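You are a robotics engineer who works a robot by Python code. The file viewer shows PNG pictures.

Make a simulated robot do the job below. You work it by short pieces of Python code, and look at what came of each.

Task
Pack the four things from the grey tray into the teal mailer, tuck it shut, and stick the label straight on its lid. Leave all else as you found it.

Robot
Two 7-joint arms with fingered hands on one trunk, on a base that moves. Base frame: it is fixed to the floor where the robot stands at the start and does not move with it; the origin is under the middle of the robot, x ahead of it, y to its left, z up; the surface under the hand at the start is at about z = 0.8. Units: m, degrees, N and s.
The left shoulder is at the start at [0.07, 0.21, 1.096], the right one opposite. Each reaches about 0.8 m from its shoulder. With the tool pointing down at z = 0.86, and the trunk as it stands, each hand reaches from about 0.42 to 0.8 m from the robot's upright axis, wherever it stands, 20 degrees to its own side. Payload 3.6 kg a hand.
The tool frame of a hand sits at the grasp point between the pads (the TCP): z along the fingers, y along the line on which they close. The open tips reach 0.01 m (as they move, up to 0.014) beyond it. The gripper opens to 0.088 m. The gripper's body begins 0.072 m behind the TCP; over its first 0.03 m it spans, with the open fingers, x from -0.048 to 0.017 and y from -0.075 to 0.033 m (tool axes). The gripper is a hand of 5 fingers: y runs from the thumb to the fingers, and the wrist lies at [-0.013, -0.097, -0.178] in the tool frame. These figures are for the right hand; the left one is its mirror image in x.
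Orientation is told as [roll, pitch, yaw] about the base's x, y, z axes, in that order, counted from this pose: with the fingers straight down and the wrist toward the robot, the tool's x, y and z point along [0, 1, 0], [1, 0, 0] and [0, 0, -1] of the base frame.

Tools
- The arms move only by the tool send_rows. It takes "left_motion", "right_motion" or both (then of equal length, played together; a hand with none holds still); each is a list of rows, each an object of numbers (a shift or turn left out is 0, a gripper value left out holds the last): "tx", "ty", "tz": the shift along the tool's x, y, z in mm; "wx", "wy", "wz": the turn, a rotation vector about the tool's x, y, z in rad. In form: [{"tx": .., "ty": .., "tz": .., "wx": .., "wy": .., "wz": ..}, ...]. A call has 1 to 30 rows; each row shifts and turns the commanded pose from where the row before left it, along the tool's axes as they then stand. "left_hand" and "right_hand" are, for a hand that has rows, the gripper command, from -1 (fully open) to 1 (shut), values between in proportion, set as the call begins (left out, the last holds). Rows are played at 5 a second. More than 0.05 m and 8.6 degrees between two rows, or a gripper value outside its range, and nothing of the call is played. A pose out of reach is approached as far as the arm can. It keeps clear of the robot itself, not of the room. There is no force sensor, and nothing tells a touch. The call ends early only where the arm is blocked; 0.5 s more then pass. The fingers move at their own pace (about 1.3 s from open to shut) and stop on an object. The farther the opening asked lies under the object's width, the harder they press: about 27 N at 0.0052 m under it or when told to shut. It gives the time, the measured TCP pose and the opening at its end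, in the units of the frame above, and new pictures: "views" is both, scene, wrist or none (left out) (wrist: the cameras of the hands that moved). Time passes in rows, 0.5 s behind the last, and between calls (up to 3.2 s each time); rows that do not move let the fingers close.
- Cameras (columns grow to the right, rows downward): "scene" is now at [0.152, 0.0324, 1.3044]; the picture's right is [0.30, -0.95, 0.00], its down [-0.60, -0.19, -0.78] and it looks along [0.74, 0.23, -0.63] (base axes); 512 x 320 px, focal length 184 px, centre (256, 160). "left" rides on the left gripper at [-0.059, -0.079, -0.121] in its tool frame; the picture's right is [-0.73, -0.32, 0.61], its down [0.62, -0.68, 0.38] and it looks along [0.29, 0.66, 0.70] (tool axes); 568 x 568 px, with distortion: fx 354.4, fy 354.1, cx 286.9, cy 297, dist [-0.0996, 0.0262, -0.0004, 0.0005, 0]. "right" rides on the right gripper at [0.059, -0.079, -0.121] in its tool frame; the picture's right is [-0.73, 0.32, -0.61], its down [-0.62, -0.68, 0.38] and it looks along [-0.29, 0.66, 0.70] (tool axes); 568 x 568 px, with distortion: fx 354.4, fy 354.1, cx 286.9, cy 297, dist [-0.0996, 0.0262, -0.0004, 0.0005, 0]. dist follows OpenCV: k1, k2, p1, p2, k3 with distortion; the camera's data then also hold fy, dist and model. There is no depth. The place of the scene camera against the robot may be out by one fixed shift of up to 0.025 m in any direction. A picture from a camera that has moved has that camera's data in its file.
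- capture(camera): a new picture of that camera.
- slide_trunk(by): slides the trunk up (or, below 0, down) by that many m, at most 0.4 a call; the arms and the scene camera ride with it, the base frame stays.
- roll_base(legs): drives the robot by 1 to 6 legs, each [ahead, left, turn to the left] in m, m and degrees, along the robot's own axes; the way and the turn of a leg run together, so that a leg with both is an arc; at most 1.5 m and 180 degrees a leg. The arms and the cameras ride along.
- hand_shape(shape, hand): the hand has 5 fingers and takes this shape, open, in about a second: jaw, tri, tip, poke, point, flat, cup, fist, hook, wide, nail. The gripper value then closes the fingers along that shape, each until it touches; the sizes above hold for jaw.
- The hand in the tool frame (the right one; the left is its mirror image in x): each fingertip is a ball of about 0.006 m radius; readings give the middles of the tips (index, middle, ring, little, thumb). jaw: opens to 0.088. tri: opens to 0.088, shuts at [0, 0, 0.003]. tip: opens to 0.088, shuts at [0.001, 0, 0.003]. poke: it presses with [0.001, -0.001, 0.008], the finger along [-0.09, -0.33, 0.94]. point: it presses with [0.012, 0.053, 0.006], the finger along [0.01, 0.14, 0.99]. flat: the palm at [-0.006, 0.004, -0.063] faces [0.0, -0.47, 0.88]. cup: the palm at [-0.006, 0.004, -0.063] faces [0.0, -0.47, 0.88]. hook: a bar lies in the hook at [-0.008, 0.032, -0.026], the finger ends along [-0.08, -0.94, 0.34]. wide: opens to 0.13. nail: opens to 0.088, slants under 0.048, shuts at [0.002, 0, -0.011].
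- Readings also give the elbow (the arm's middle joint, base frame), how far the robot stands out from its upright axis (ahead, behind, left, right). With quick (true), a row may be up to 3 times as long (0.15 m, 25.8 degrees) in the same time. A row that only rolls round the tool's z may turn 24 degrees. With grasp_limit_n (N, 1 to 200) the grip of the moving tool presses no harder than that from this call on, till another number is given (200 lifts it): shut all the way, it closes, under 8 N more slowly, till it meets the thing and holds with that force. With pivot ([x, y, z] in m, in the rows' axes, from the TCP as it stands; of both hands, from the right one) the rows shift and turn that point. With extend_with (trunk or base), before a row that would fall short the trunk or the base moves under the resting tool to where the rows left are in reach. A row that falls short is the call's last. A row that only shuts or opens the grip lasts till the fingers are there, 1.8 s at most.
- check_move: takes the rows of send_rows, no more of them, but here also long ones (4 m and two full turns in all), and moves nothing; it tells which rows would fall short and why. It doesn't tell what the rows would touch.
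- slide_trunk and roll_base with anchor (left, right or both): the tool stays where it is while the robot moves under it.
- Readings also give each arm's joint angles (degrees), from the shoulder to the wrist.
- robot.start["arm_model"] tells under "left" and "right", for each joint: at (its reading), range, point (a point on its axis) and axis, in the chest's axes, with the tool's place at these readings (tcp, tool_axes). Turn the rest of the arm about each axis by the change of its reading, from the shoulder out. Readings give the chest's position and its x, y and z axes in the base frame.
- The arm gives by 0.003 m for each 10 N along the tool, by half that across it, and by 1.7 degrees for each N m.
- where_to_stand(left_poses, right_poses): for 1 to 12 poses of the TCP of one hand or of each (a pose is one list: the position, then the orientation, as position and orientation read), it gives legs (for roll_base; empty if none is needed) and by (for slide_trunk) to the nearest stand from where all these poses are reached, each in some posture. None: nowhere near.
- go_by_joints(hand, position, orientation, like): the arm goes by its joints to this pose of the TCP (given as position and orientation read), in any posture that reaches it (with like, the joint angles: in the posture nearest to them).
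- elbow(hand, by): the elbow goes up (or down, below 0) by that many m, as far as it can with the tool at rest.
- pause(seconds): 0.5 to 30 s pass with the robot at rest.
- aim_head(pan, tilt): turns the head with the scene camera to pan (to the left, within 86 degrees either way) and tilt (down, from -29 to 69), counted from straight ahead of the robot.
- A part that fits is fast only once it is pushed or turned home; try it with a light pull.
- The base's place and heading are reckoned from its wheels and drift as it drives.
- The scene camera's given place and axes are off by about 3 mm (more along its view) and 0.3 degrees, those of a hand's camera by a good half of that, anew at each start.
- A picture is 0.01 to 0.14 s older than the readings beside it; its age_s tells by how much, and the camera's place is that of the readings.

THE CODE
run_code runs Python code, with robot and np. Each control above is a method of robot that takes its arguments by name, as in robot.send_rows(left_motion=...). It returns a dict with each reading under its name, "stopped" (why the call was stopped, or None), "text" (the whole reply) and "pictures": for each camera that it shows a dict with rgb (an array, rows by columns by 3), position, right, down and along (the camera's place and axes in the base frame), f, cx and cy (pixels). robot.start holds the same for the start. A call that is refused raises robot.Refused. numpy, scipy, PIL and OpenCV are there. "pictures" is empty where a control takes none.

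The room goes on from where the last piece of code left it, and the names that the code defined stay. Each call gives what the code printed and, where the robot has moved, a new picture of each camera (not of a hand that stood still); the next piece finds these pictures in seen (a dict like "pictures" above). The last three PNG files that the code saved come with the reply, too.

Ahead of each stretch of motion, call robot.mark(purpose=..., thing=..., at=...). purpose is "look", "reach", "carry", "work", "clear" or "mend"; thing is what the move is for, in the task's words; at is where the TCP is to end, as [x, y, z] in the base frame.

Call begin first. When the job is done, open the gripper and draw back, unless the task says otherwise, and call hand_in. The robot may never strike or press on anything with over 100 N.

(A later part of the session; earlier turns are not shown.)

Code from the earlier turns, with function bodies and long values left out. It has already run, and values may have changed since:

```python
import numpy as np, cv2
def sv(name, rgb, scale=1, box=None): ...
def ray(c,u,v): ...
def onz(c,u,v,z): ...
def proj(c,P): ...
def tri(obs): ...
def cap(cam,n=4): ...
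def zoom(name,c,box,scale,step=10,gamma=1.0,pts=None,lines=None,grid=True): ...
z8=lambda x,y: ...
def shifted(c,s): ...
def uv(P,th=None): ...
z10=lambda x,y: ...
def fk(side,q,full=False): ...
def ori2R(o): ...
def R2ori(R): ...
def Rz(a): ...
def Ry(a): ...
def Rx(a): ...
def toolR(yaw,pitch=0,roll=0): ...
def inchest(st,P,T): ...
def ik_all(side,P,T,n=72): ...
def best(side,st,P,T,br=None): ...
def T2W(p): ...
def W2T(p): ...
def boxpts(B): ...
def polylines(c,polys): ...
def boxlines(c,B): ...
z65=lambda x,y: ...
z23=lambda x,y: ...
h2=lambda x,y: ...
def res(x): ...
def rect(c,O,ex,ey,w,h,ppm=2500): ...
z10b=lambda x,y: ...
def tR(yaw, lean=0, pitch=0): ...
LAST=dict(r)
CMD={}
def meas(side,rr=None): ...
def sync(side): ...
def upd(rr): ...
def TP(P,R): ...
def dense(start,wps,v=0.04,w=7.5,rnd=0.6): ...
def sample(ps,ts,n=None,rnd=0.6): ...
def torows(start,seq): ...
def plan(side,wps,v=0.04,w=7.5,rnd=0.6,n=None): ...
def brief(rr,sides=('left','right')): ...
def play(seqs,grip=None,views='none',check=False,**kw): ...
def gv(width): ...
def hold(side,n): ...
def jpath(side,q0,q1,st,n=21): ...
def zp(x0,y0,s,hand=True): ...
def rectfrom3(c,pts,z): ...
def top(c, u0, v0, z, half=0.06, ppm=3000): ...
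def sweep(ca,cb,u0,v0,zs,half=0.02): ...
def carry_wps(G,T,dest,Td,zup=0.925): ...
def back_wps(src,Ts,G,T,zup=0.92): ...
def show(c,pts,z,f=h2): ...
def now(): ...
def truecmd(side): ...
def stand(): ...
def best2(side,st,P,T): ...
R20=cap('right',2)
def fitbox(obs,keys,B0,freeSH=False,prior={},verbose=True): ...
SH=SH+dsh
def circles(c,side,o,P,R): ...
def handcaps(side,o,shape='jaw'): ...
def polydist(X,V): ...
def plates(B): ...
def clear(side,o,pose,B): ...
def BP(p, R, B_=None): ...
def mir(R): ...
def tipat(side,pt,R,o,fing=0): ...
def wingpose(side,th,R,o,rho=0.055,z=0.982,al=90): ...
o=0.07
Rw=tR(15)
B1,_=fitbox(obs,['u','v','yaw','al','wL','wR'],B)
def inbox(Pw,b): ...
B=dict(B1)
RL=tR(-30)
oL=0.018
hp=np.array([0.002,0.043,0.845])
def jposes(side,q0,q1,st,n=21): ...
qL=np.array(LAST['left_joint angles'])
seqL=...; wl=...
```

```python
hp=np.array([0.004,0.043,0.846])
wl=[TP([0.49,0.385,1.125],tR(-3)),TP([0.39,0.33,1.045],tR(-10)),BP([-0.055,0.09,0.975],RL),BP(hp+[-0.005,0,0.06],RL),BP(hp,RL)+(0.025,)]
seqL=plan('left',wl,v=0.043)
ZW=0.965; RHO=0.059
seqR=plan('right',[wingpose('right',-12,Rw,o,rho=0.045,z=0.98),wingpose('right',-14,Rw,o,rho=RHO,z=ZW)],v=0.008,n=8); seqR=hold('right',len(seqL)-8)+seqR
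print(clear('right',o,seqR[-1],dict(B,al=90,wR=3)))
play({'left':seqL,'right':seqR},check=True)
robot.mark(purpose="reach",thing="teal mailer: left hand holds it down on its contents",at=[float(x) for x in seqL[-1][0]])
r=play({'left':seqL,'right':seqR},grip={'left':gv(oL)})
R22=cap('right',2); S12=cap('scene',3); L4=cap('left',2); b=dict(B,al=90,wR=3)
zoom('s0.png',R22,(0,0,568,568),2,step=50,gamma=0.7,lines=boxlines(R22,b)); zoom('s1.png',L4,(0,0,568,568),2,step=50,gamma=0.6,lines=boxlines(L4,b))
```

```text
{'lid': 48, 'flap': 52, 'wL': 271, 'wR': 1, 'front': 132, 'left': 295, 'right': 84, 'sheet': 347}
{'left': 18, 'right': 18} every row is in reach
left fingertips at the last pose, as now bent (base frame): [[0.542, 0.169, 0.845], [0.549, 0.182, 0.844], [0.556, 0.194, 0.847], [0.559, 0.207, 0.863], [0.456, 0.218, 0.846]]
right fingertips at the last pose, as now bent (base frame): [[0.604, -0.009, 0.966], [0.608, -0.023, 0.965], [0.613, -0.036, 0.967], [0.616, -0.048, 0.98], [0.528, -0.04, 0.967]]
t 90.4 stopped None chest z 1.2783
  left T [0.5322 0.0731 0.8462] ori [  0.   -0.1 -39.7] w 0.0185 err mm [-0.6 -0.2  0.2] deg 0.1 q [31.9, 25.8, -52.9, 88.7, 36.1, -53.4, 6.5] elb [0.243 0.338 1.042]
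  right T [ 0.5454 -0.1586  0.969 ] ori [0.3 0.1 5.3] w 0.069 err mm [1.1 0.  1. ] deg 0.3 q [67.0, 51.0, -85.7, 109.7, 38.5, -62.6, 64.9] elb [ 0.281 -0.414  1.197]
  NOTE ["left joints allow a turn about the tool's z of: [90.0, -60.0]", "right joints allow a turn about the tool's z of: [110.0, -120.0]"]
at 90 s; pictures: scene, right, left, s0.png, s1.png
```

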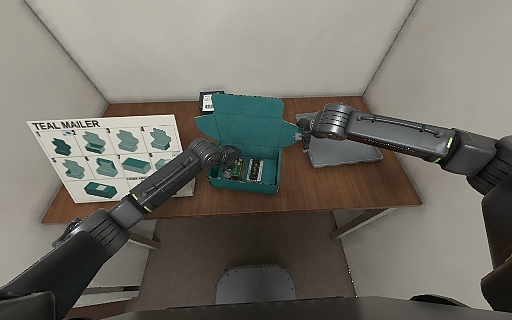

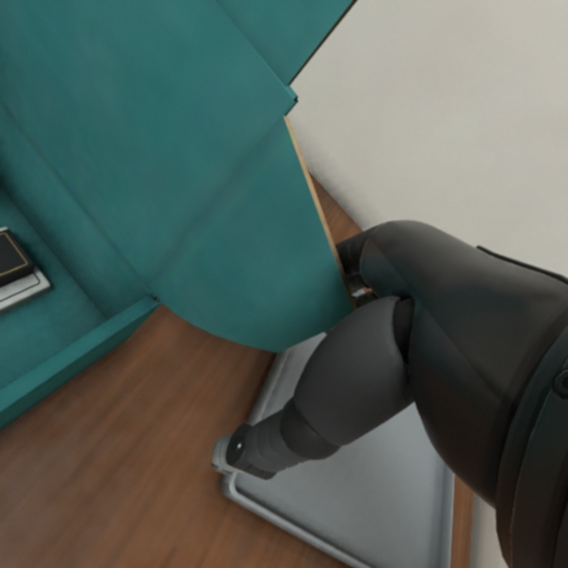

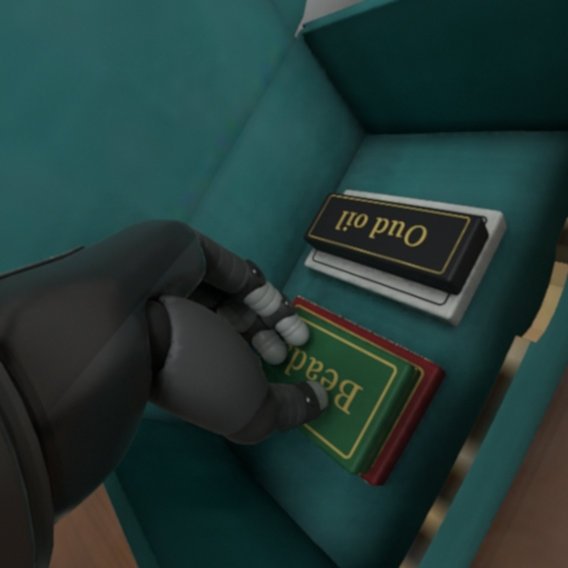

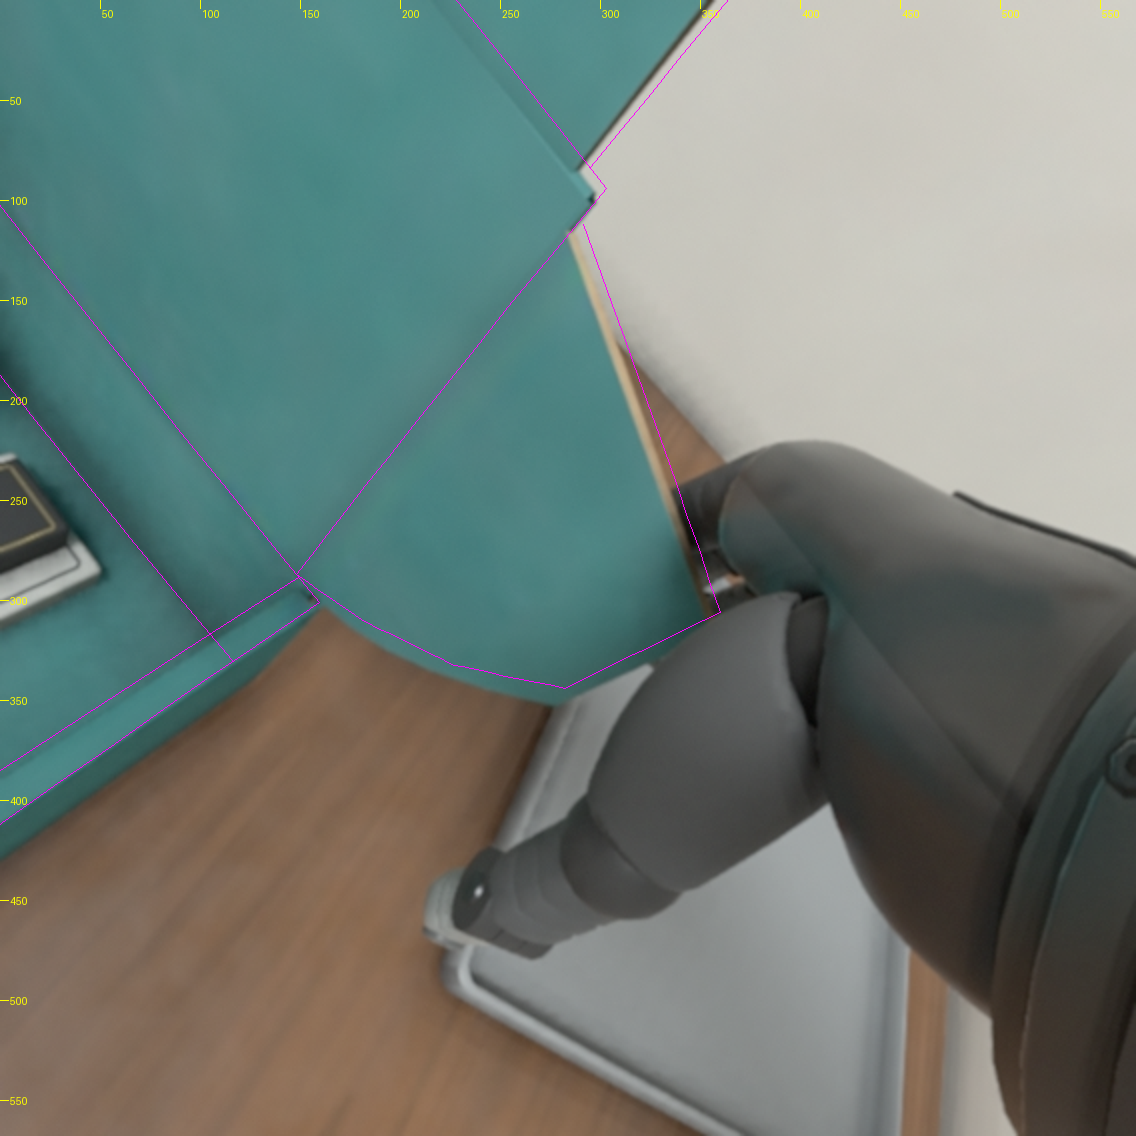

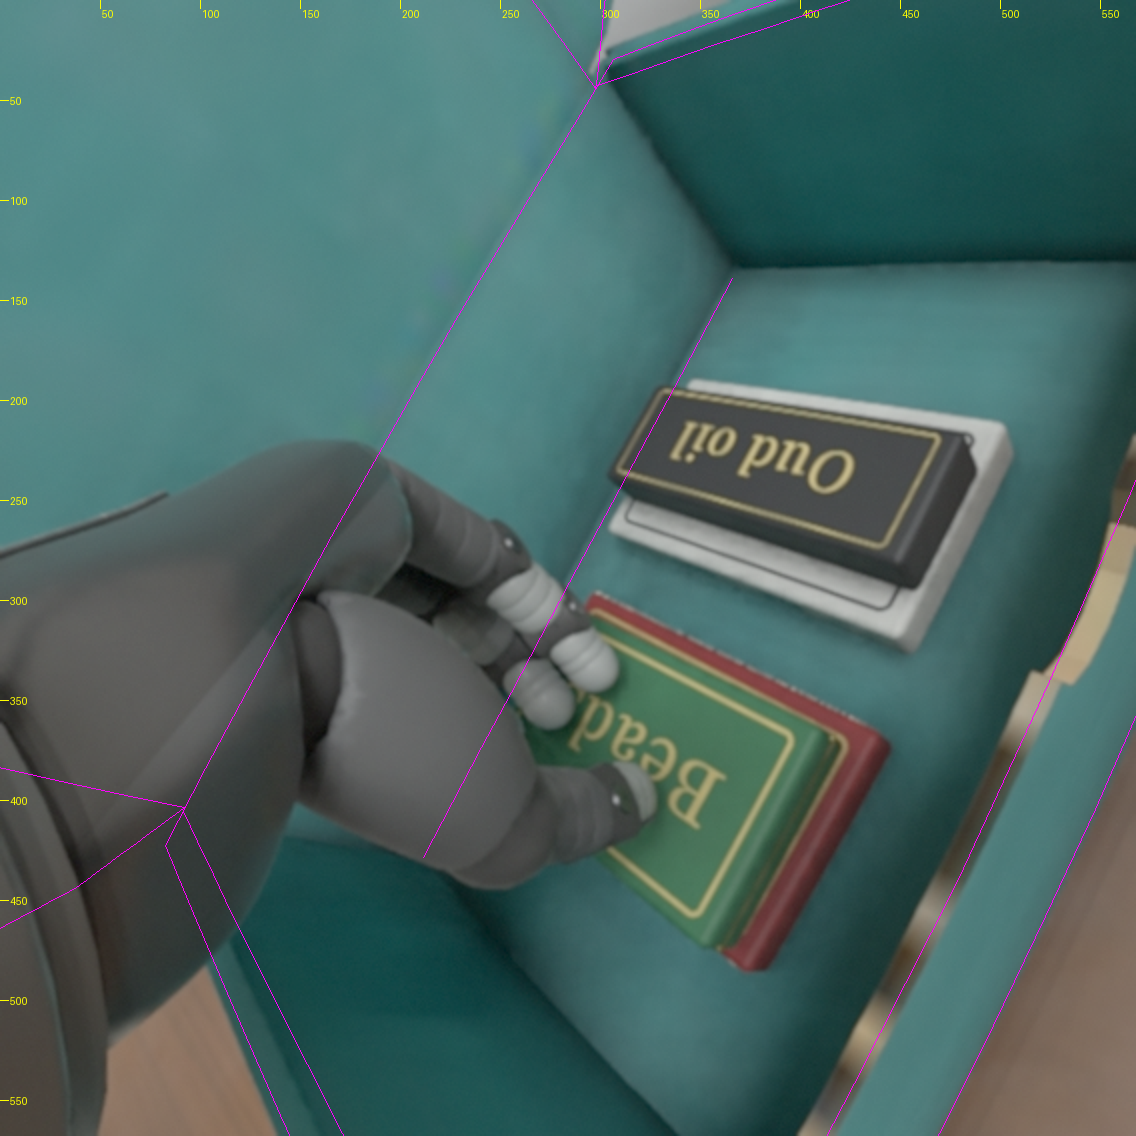

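```python
robot.mark(purpose="work",thing="right wing: fold inward, mailer held down by the left hand",at=[float(x) for x in wingpose('right',120,Rw,o,RHO,ZW)[0]])
hq=np.array([0.004,0.043,0.8305])
r=play({'left':plan('left',[BP(hq,RL)],v=0.008,rnd=0.4)})
def wp2(side,da,db,R,o,z):
    sg=1 if side=='left' else -1
    return tipat(side,[B['D']/2-da,sg*(0.111+db),z],R,o)
arc=[wp2('right',da,db,Rw,o,ZW) for da,db in ((0.0,0.058),(0.02,0.057),(0.04,0.051),(0.05,0.044))]
r=play({'right':plan('right',arc,v=0.012,rnd=0.4)}); brief(r,['left'])
R23=cap('right',2); S13=cap('scene',3); L5=cap('left',2); b=dict(B,al=80,wR=40)
zoom('s0.png',R23,(0,0,568,568),2,step=50,gamma=0.7,lines=boxlines(R23,b)); zoom('s1.png',S13,(180,70,340,200),7,step=20,gamma=0.7)
```

```text
t 91.9 stopped None chest z 1.2785
  left T [0.5327 0.0734 0.8399] ori [  0.   -0.1 -39.7] w 0.0199 err mm [0.  0.1 9.4] deg 0.1 q [31.8, 25.2, -53.1, 86.9, 36.2, -52.2, 5.7] elb [0.246 0.336 1.042]
  NOTE ["left joints allow a turn about the tool's z of: [90.0, -60.0]"]
t 94.2 stopped None chest z 1.2775
  right T [ 0.4837 -0.1358  0.968 ] ori [0.2 0.2 5.1] w 0.0681 err mm [ 0.5 -1.   0. ] deg 0.4 q [65.0, 52.8, -87.8, 122.9, 32.0, -70.5, 74.6] elb [ 0.27  -0.422  1.192]
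  NOTE ["right joints allow a turn about the tool's z of: [110.0, -170.0]"]
t 94.2 stopped None chest z 1.2775
  left T [0.5343 0.072  0.8402] ori [  0.   -0.1 -39.7] w 0.0188 err mm [ 1.5 -1.3  9.7] deg 0.1 q [31.9, 25.1, -53.0, 87.1, 36.2, -52.4, 5.9] elb [0.242 0.333 1.042]
at 94 s; pictures: scene, right, left, s0.png, s1.png
```

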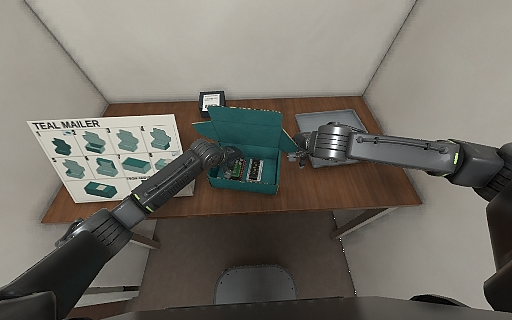

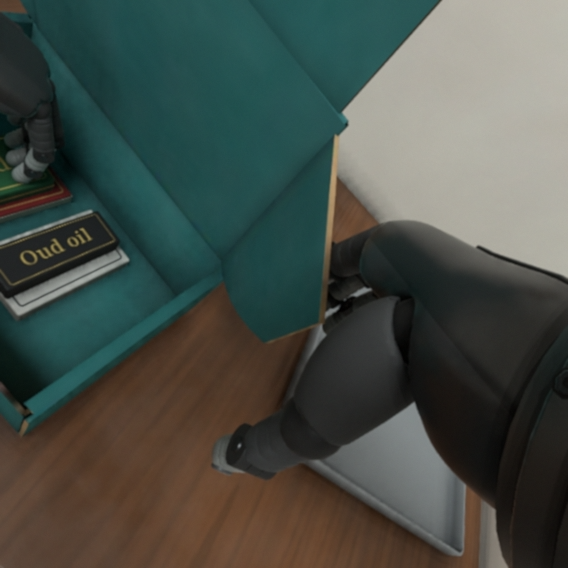

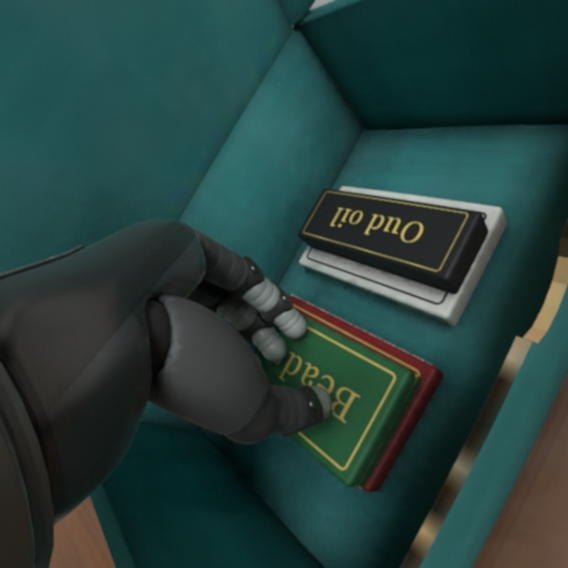

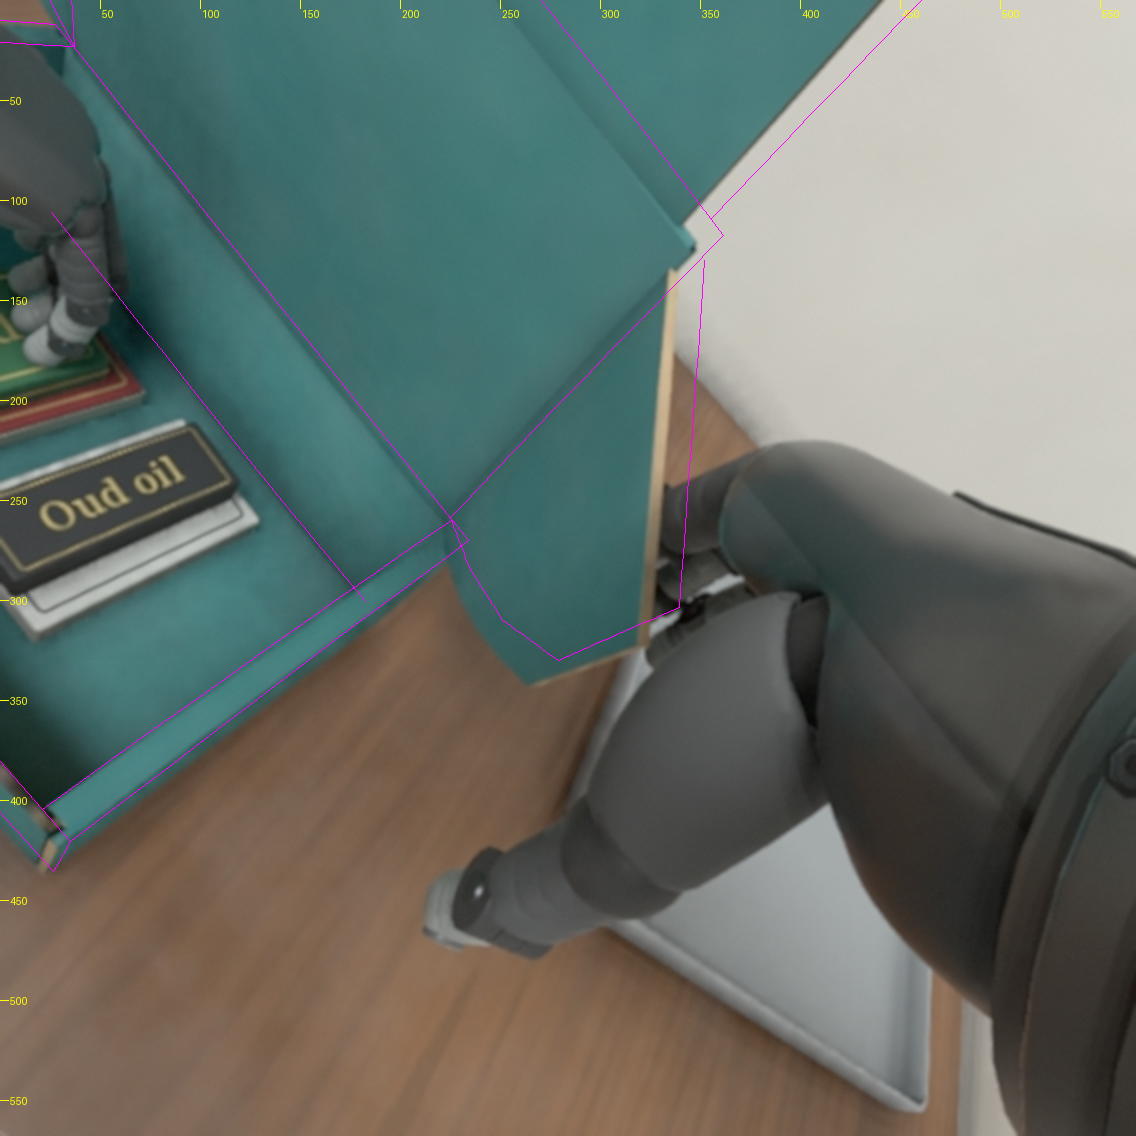

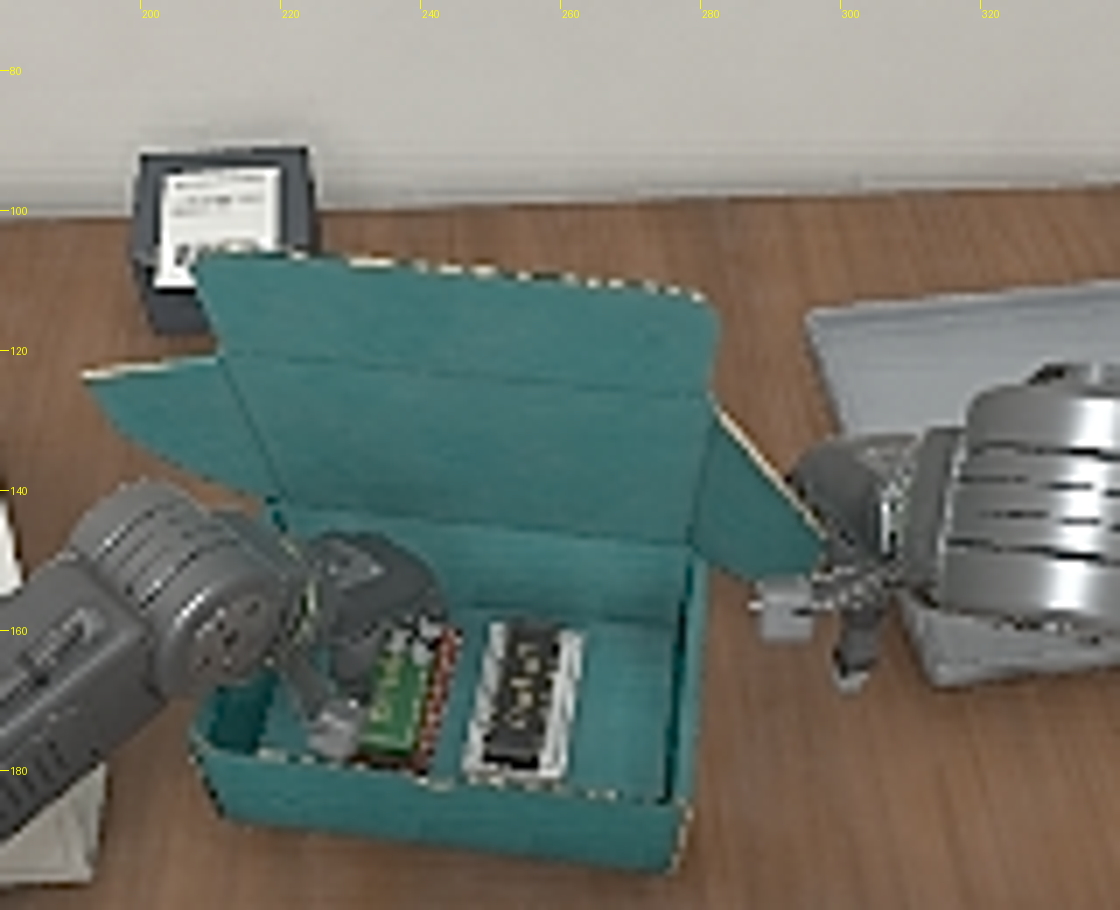

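```python
f=zp(180,70,7,False)
obs=[(R23,dict(lidR=h2(696,247),rootR=h2(672,269),kneeR=h2(530,684),tipR=h2(643,646),TFR=h2(55,873),frR=h2(681,224))),
(S13,dict(tipL=f(82,376),TFL=f(190,745),TFR=f(695,806),BFR=f(676,871),lidL=f(219,354),lidR=f(714,396),tipR=f(833,545)))]
B2,_=fitbox(obs,['u','v','yaw','al','wL','wR'],B)
zoom('s0.png',R23,(0,0,568,568),1.6,step=50,gamma=0.7,lines=boxlines(R23,B2))
B.update(u=B2['u'],v=B2['v'],yaw=B2['yaw'])
P,R=meas('right'); print(inbox(P+R@np.array(r['right_fingertips'][0]),B)-[B['D']/2,-0.111,0])
for th,al,yw,rho in ((55,79,19,0.057),(75,82,23,0.057),(95,86,26,0.057),(115,90,26,0.057),(130,92,24,0.057),(140,93,20,0.057)):
    ps=wingpose('right',th,tR(yw),o,rho,ZW+0.004,al); b=dict(B,wR=th+9,al=al); bb=best2('right',stand(),W2T(ps[0]),Rz(-13.5)@ps[1])
    Xr=handcaps('right',o); Xl=handcaps('left',oL); A_=Xr[0]@ps[1].T+ps[0]; C_=Xl[0]@CMD['left'][1].T+CMD['left'][0]
    dd=(np.linalg.norm(A_[:,None]-C_[None],axis=2)-Xr[1][:,None]-Xl[1][None]).min()
    print(th,W2T(ps[0]).round(3),clear('right',o,ps,b),round(bb[2]),'hands',round(dd*1000))
```

```text
{'u': 0.5131, 'v': 0.0324, 'yaw': -8.6085, 'al': 77.4067, 'wL': -6.3174, 'wR': 41.55} [] res [-0.2  0.4  1.1  1.4  0.4 -0.3 -0.2 -1.  -0.5 -1.3  0.2  1.7 -0.6 -0.2
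 -0.6  2.9 -0.2  1.   0.2  1.2 -2.   1.4 -0.3  0.8 -1.7 -0.7]
[-0.0441 -0.0447  0.9655]
55 [ 0.469 -0.124  0.962] {'lid': 39, 'flap': 51, 'wL': 249, 'wR': 1, 'front': 81, 'left': 270, 'right': 68, 'sheet': 338} 20 hands 162
75 [ 0.468 -0.109  0.964] {'lid': 40, 'flap': 50, 'wL': 233, 'wR': -2, 'front': 76, 'left': 253, 'right': 67, 'sheet': 319} 20 hands 146
95 [ 0.475 -0.092  0.968] {'lid': 34, 'flap': 45, 'wL': 214, 'wR': -4, 'front': 75, 'left': 235, 'right': 71, 'sheet': 300} 22 hands 129
115 [ 0.489 -0.075  0.972] {'lid': 23, 'flap': 33, 'wL': 195, 'wR': -5, 'front': 80, 'left': 219, 'right': 73, 'sheet': 282} 25 hands 114
130 [ 0.501 -0.062  0.973] {'lid': 16, 'flap': 25, 'wL': 181, 'wR': -4, 'front': 85, 'left': 208, 'right': 75, 'sheet': 271} 25 hands 105
140 [ 0.509 -0.054  0.974] {'lid': 12, 'flap': 22, 'wL': 173, 'wR': -4, 'front': 88, 'left': 202, 'right': 78, 'sheet': 265} 24 hands 100
at 94 s; pictures: s0.png
```

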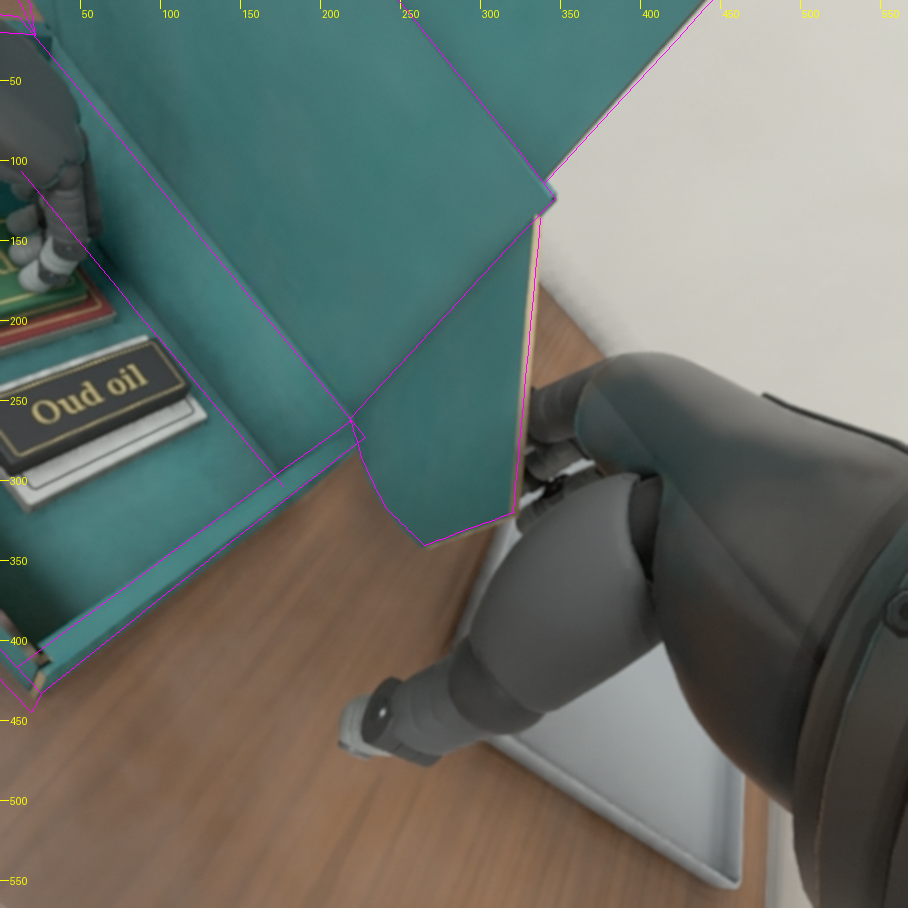

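```python
B.update(u=0.5195,v=0.0316,yaw=-9.5)
arc=[wingpose('right',th,tR(yw),o,0.056,ZW+0.004,al) for th,al,yw in ((55,79,18),(72,82,21),(88,86,23),(103,89,24))]
seqR=plan('right',arc,v=0.012,rnd=0.4)
hq=np.array([0.004,0.043,0.8345]); pL=(CMD['left'][0]+[0,0,0.004],CMD['left'][1])
seqL=plan('left',[pL],v=0.004,rnd=0.3,n=2); seqL+= [seqL[-1]]*(len(seqR)-2)
r=play({'right':seqR,'left':seqL})
R24=cap('right',2); S14=cap('scene',3); L6=cap('left',2); b=dict(B,al=89,wR=114)
zoom('s0.png',R24,(0,0,568,568),2,step=50,gamma=0.7,lines=boxlines(R24,b)); zoom('s1.png',S14,(180,70,340,200),7,step=20,gamma=0.7,lines=boxlines(shifted(S14,SH),b))
```

```text
t 96.3 stopped None chest z 1.2784
  right T [ 0.4849 -0.084   0.9737] ori [ 0.5  0.2 14.2] w 0.0689 err mm [-2.1  0.2  2.7] deg 0.6 q [66.0, 46.0, -87.6, 120.6, 34.2, -69.2, 68.8] elb [ 0.293 -0.396  1.182]
  left T [0.5339 0.0745 0.8402] ori [  0.   -0.1 -39.7] w 0.0192 err mm [1.2 1.2 5.7] deg 0.1 q [31.7, 25.3, -53.0, 87.3, 36.1, -52.4, 5.9] elb [0.246 0.337 1.038]
  NOTE ["left joints allow a turn about the tool's z of: [90.0, -60.0]", "right joints allow a turn about the tool's z of: [120.0, -160.0]"]
at 96 s; pictures: scene, right, s0.png, s1.png
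```

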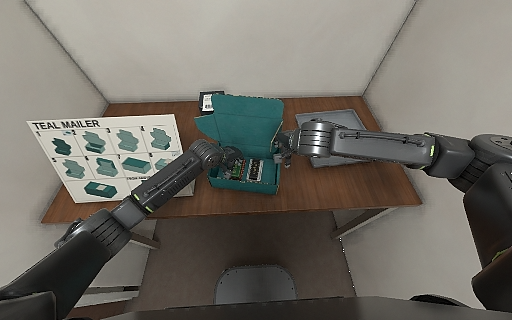

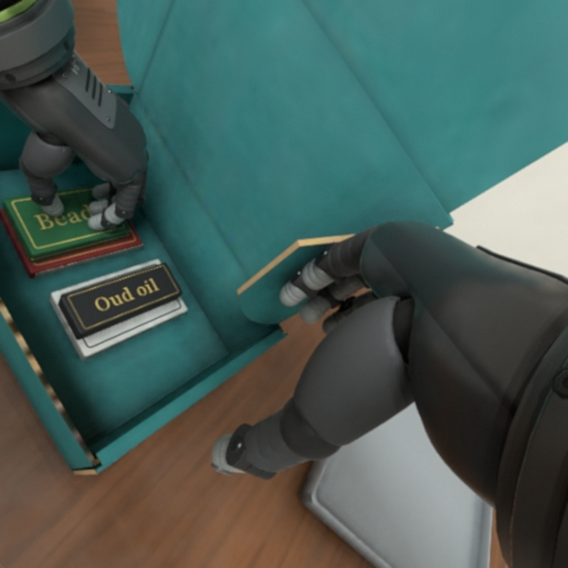

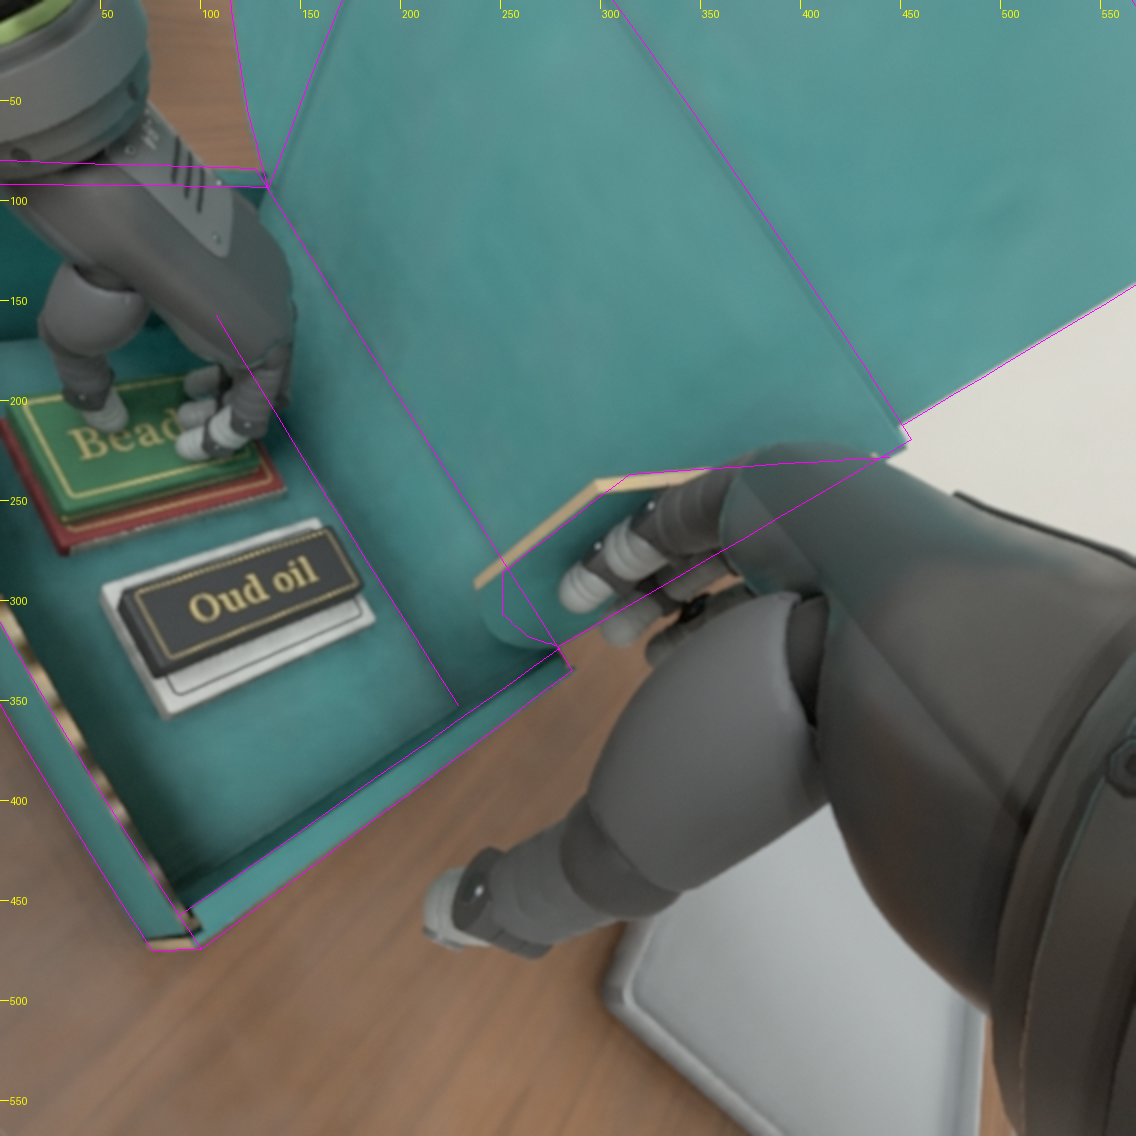

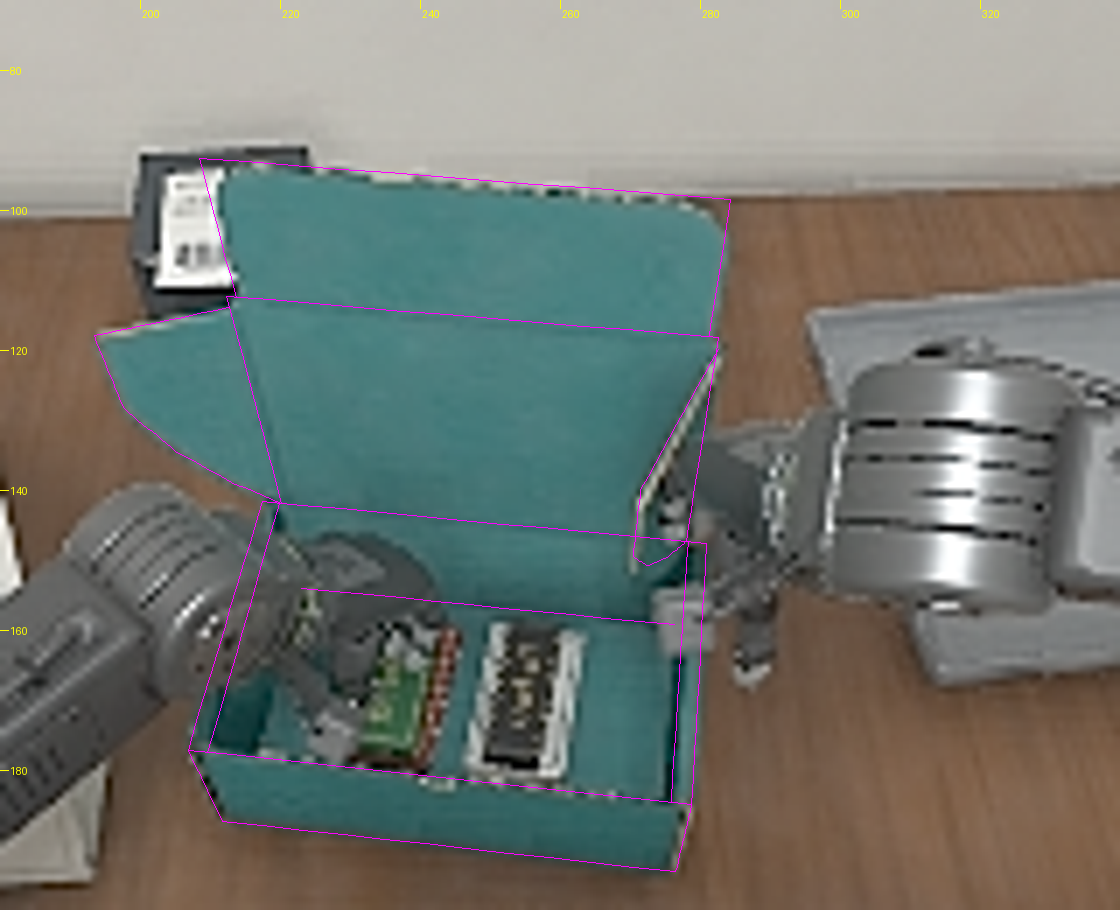

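```python
robot.mark(purpose="clear",thing="right wing",at=[float(x) for x in wingpose('right',58,tR(22),o,0.058,ZW+0.004,89)[0]])
arc=[wingpose('right',th,tR(yw),o,0.057,ZW+0.004,al) for th,al,yw in ((82,89,24),(60,89,24))]
r=play({'right':plan('right',arc,v=0.018,rnd=0.4)})
R25=cap('right',2); S15=cap('scene',3); b=dict(B,al=89,wR=90,wt=0.074)
zoom('s0.png',R25,(0,0,568,568),2,step=50,gamma=0.7,lines=boxlines(R25,b)); zoom('s1.png',S15,(180,70,340,200),7,step=20,gamma=0.7,lines=boxlines(shifted(S15,SH),b))
```

```text
t 98.2 stopped None chest z 1.2785
  right T [ 0.4833 -0.1262  0.9726] ori [ 0.4  0.2 14.3] w 0.0688 err mm [-2.  -0.6  1.5] deg 0.5 q [66.6, 53.4, -88.5, 122.1, 35.6, -64.0, 65.7] elb [ 0.268 -0.425  1.198]
  NOTE ["right joints allow a turn about the tool's z of: [20.0, -160.0]"]
at 98 s; pictures: scene, right, s0.png, s1.png
```

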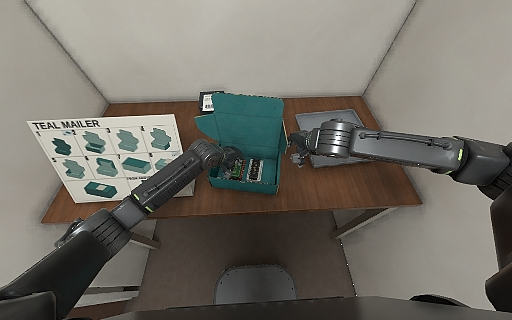

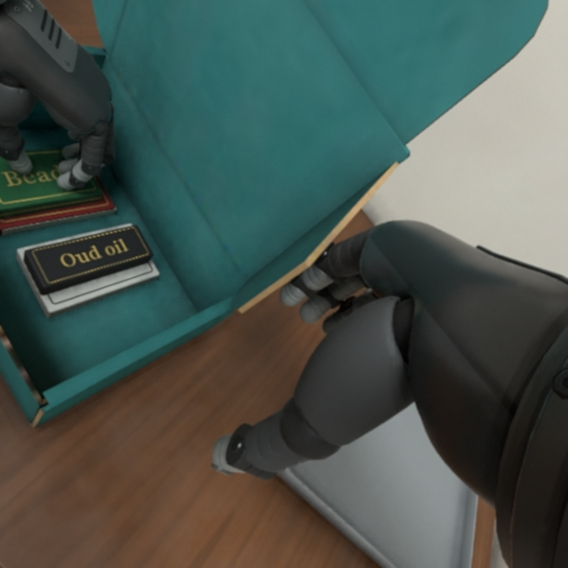

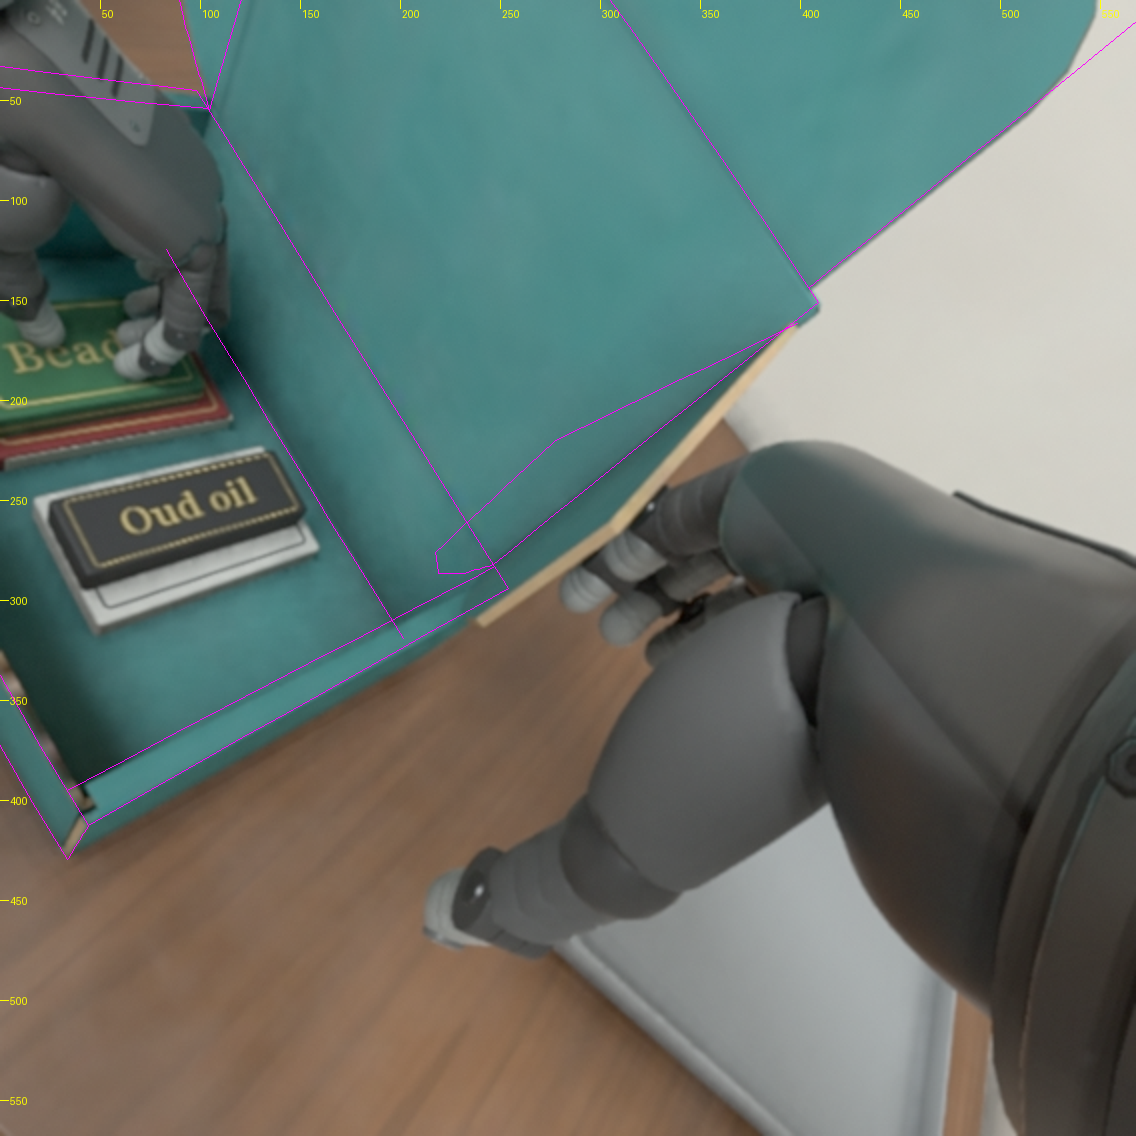

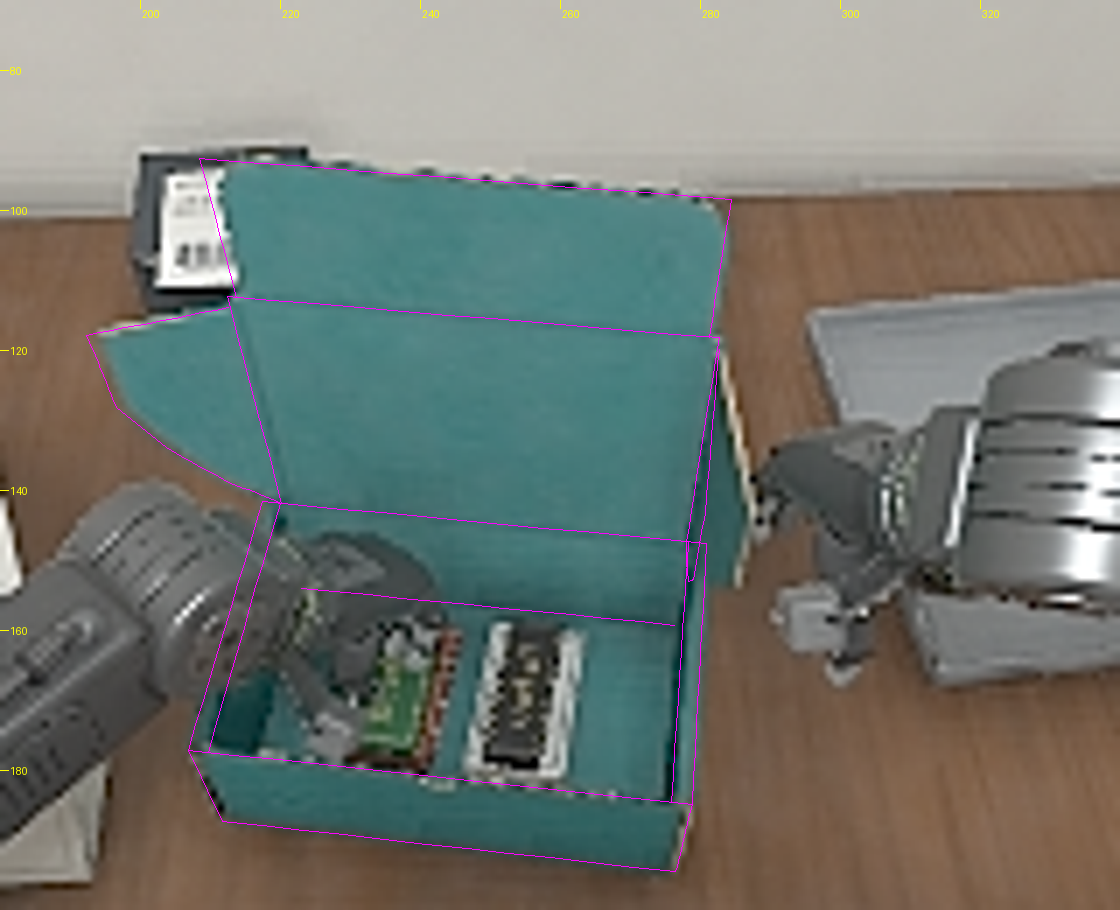

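```python
def wingfit(Rc,ob,Sc_,sob,keys=('u','v','yaw','al','wR','wt')):
    return fitbox([(Rc,ob),(Sc_,sob)],list(keys),B,prior=dict(u=(0.5195,0.002),v=(0.0316,0.002),yaw=(-9.5,0.5)))[0]
b24=wingfit(R24,dict(rootR=h2(876,457),kneeR=h2(474,584),tipR=h2(598,486),TFR=h2(192,950),frR=h2(897,428),TBR=h2(574,672)),S14,dict(tipR=f(640,497),kneeR=f(634,570)))
b25=wingfit(R25,dict(rootR=h2(793,327),kneeR=h2(480,622),tipR=h2(613,529),TFR=h2(70,857),frR=h2(810,289)),S15,dict(tipR=f(752,513),kneeR=f(738,585)))
P,R=meas('right'); tipc=P+R@np.array(r['right_fingertips'][0]); print('tip-wing dist now',polydist(tipc[None],plates(b25)['wR']))
P4,R4_=TP([0.4849,-0.084,0.9737],ori2R([0.5,0.2,14.2])); print('at 114',polydist((P4+R4_@np.array(r['right_fingertips'][0]))[None],plates(b24)['wR']))
zoom('s0.png',R25,(220,200,400,340),6,step=20,gamma=0.6); zoom('s1.png',R24,(220,200,400,340),6,step=20,gamma=0.6)
L7=cap('left',2); zoom('s2.png',L7,(200,0,568,200),3,step=50,gamma=0.6)
```

```text
{'u': 0.5185, 'v': 0.033, 'yaw': -9.6602, 'al': 87.7978, 'wR': -67.6921, 'wt': -0.075} [] res [ 1.7  0.5  0.7 -0.1 -0.1  0.1  0.3 -0.  -0.1 -0.3 -1.  -0.3 -0.5  1.5
 -0.6  0.3 -0.5  0.7 -0.3]
{'u': 0.5132, 'v': 0.0314, 'yaw': -9.1773, 'al': 89.7127, 'wR': 74.9427, 'wt': 0.0729} [] res [ 0.6  0.3 -0.1  0.3  0.3 -0.3 -0.  -2.9 -0.8  0.8  0.   0.5 -0.2 -0.1
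 -3.2 -0.1  0.6]
tip-wing dist now [0.0134]
at 114 [0.0083]
at 98 s; pictures: s0.png, s1.png, s2.png
```

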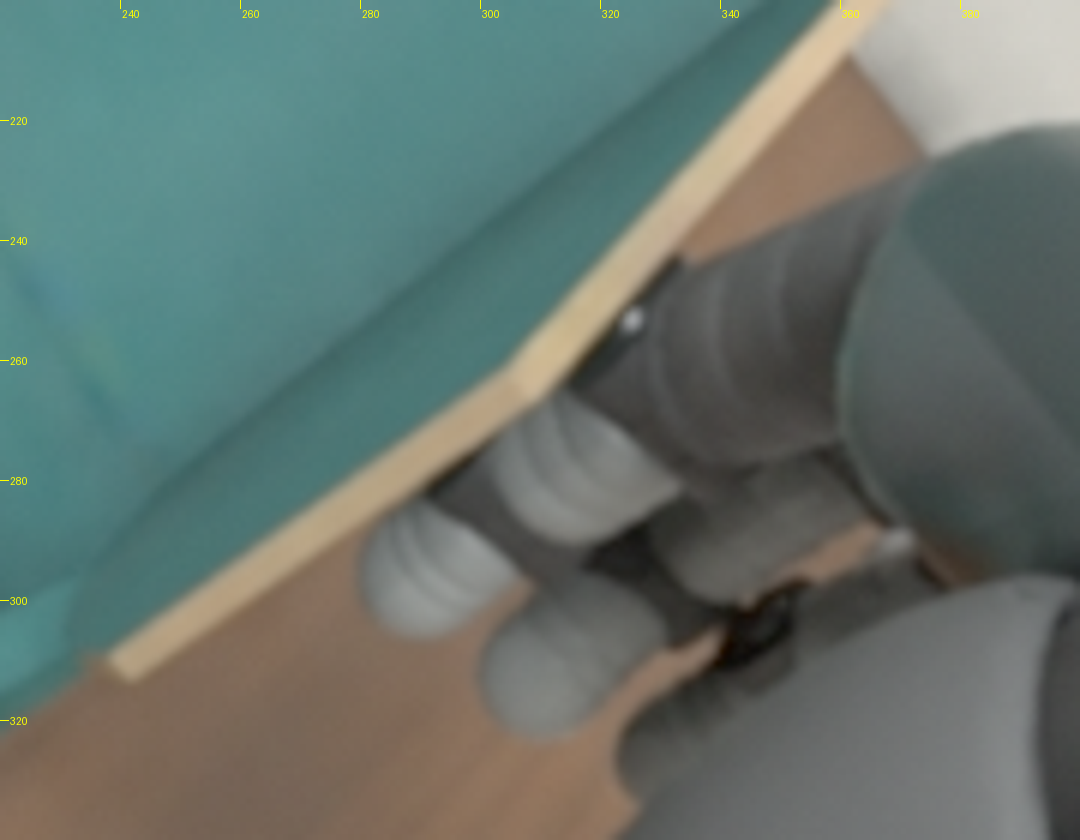

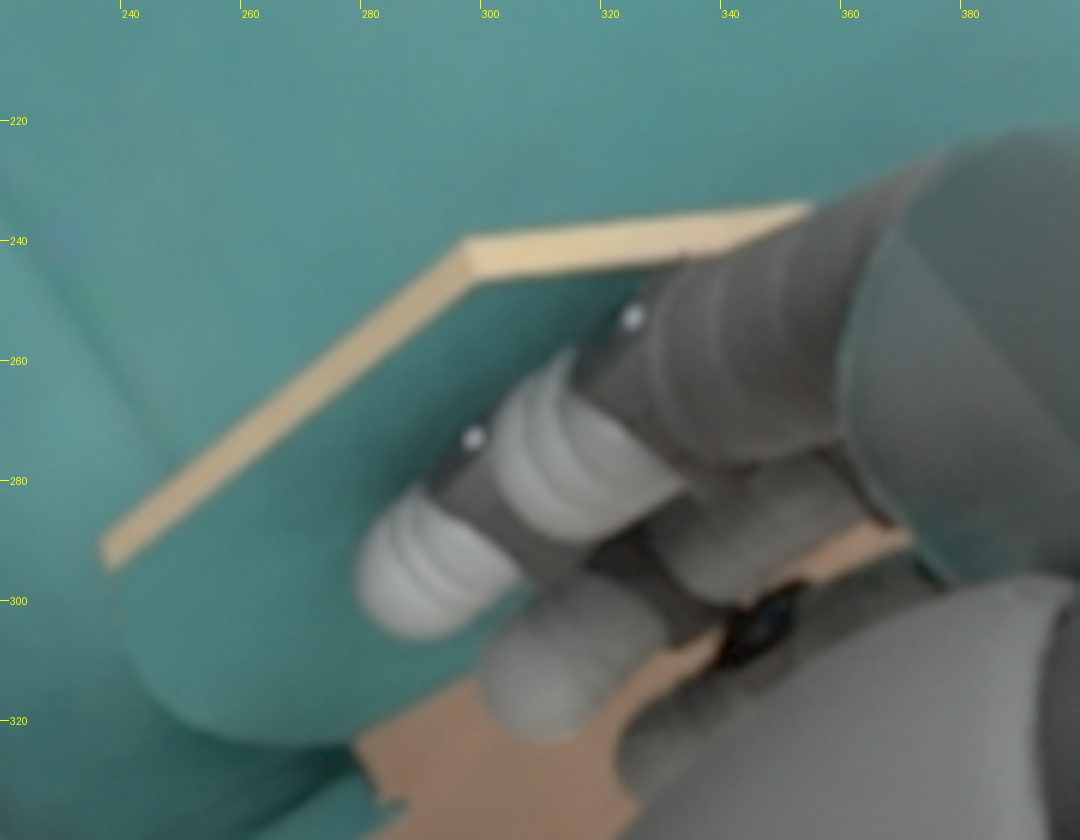

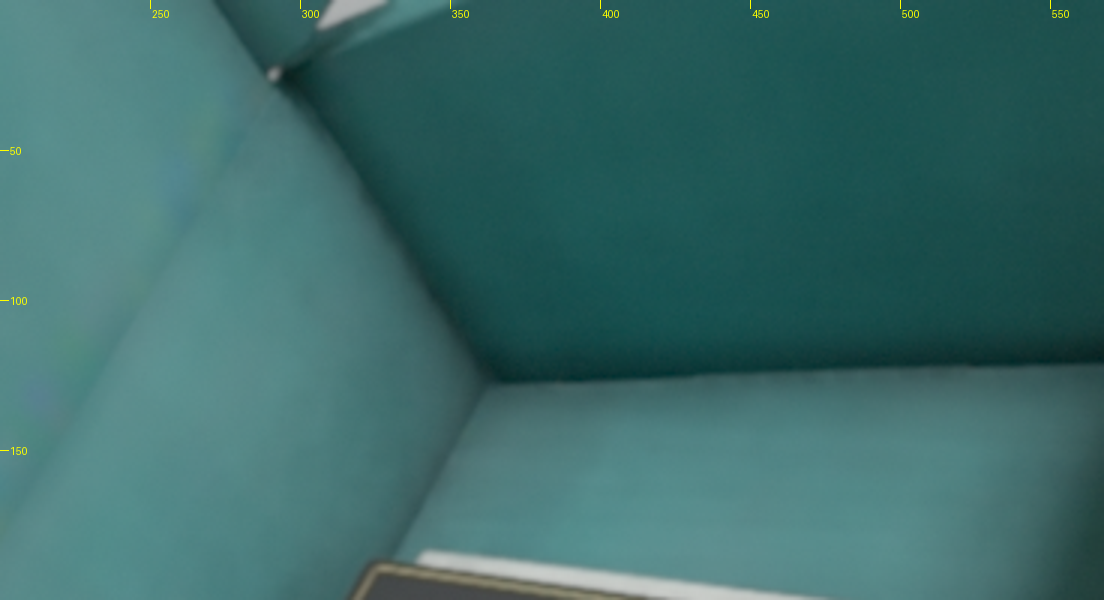

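```python
B['wt']=0.073
arc=[wingpose('right',th,tR(yw),o,0.057,ZW+0.004,al) for th,al,yw in ((75,89,24),(90,89,24),(105,90,24),(118,91,23),(129,92,22))]
robot.mark(purpose="work",thing="right wing: crease it past square",at=[float(x) for x in arc[-1][0]])
r=play({'right':plan('right',arc,v=0.016,rnd=0.4)})
R26=cap('right',2); S16=cap('scene',2); b=dict(B,al=91,wR=138)
zoom('s0.png',R26,(0,0,568,568),1.6,step=50,gamma=0.7,lines=boxlines(R26,b)); zoom('s1.png',S16,(180,70,340,200),6,step=20,gamma=0.7,lines=boxlines(shifted(S16,SH),b))
```

```text
t 100.1 stopped None chest z 1.2785
  right T [ 0.507  -0.0613  0.9748] ori [ 0.5  0.2 12.1] w 0.0689 err mm [2.3 1.1 1.3] deg 0.7 q [66.7, 40.1, -86.7, 114.9, 34.7, -71.2, 69.8] elb [ 0.315 -0.367  1.177]
  NOTE ["right joints allow a turn about the tool's z of: [120.0, -150.0]"]
at 100 s; pictures: scene, right, s0.png, s1.png
```

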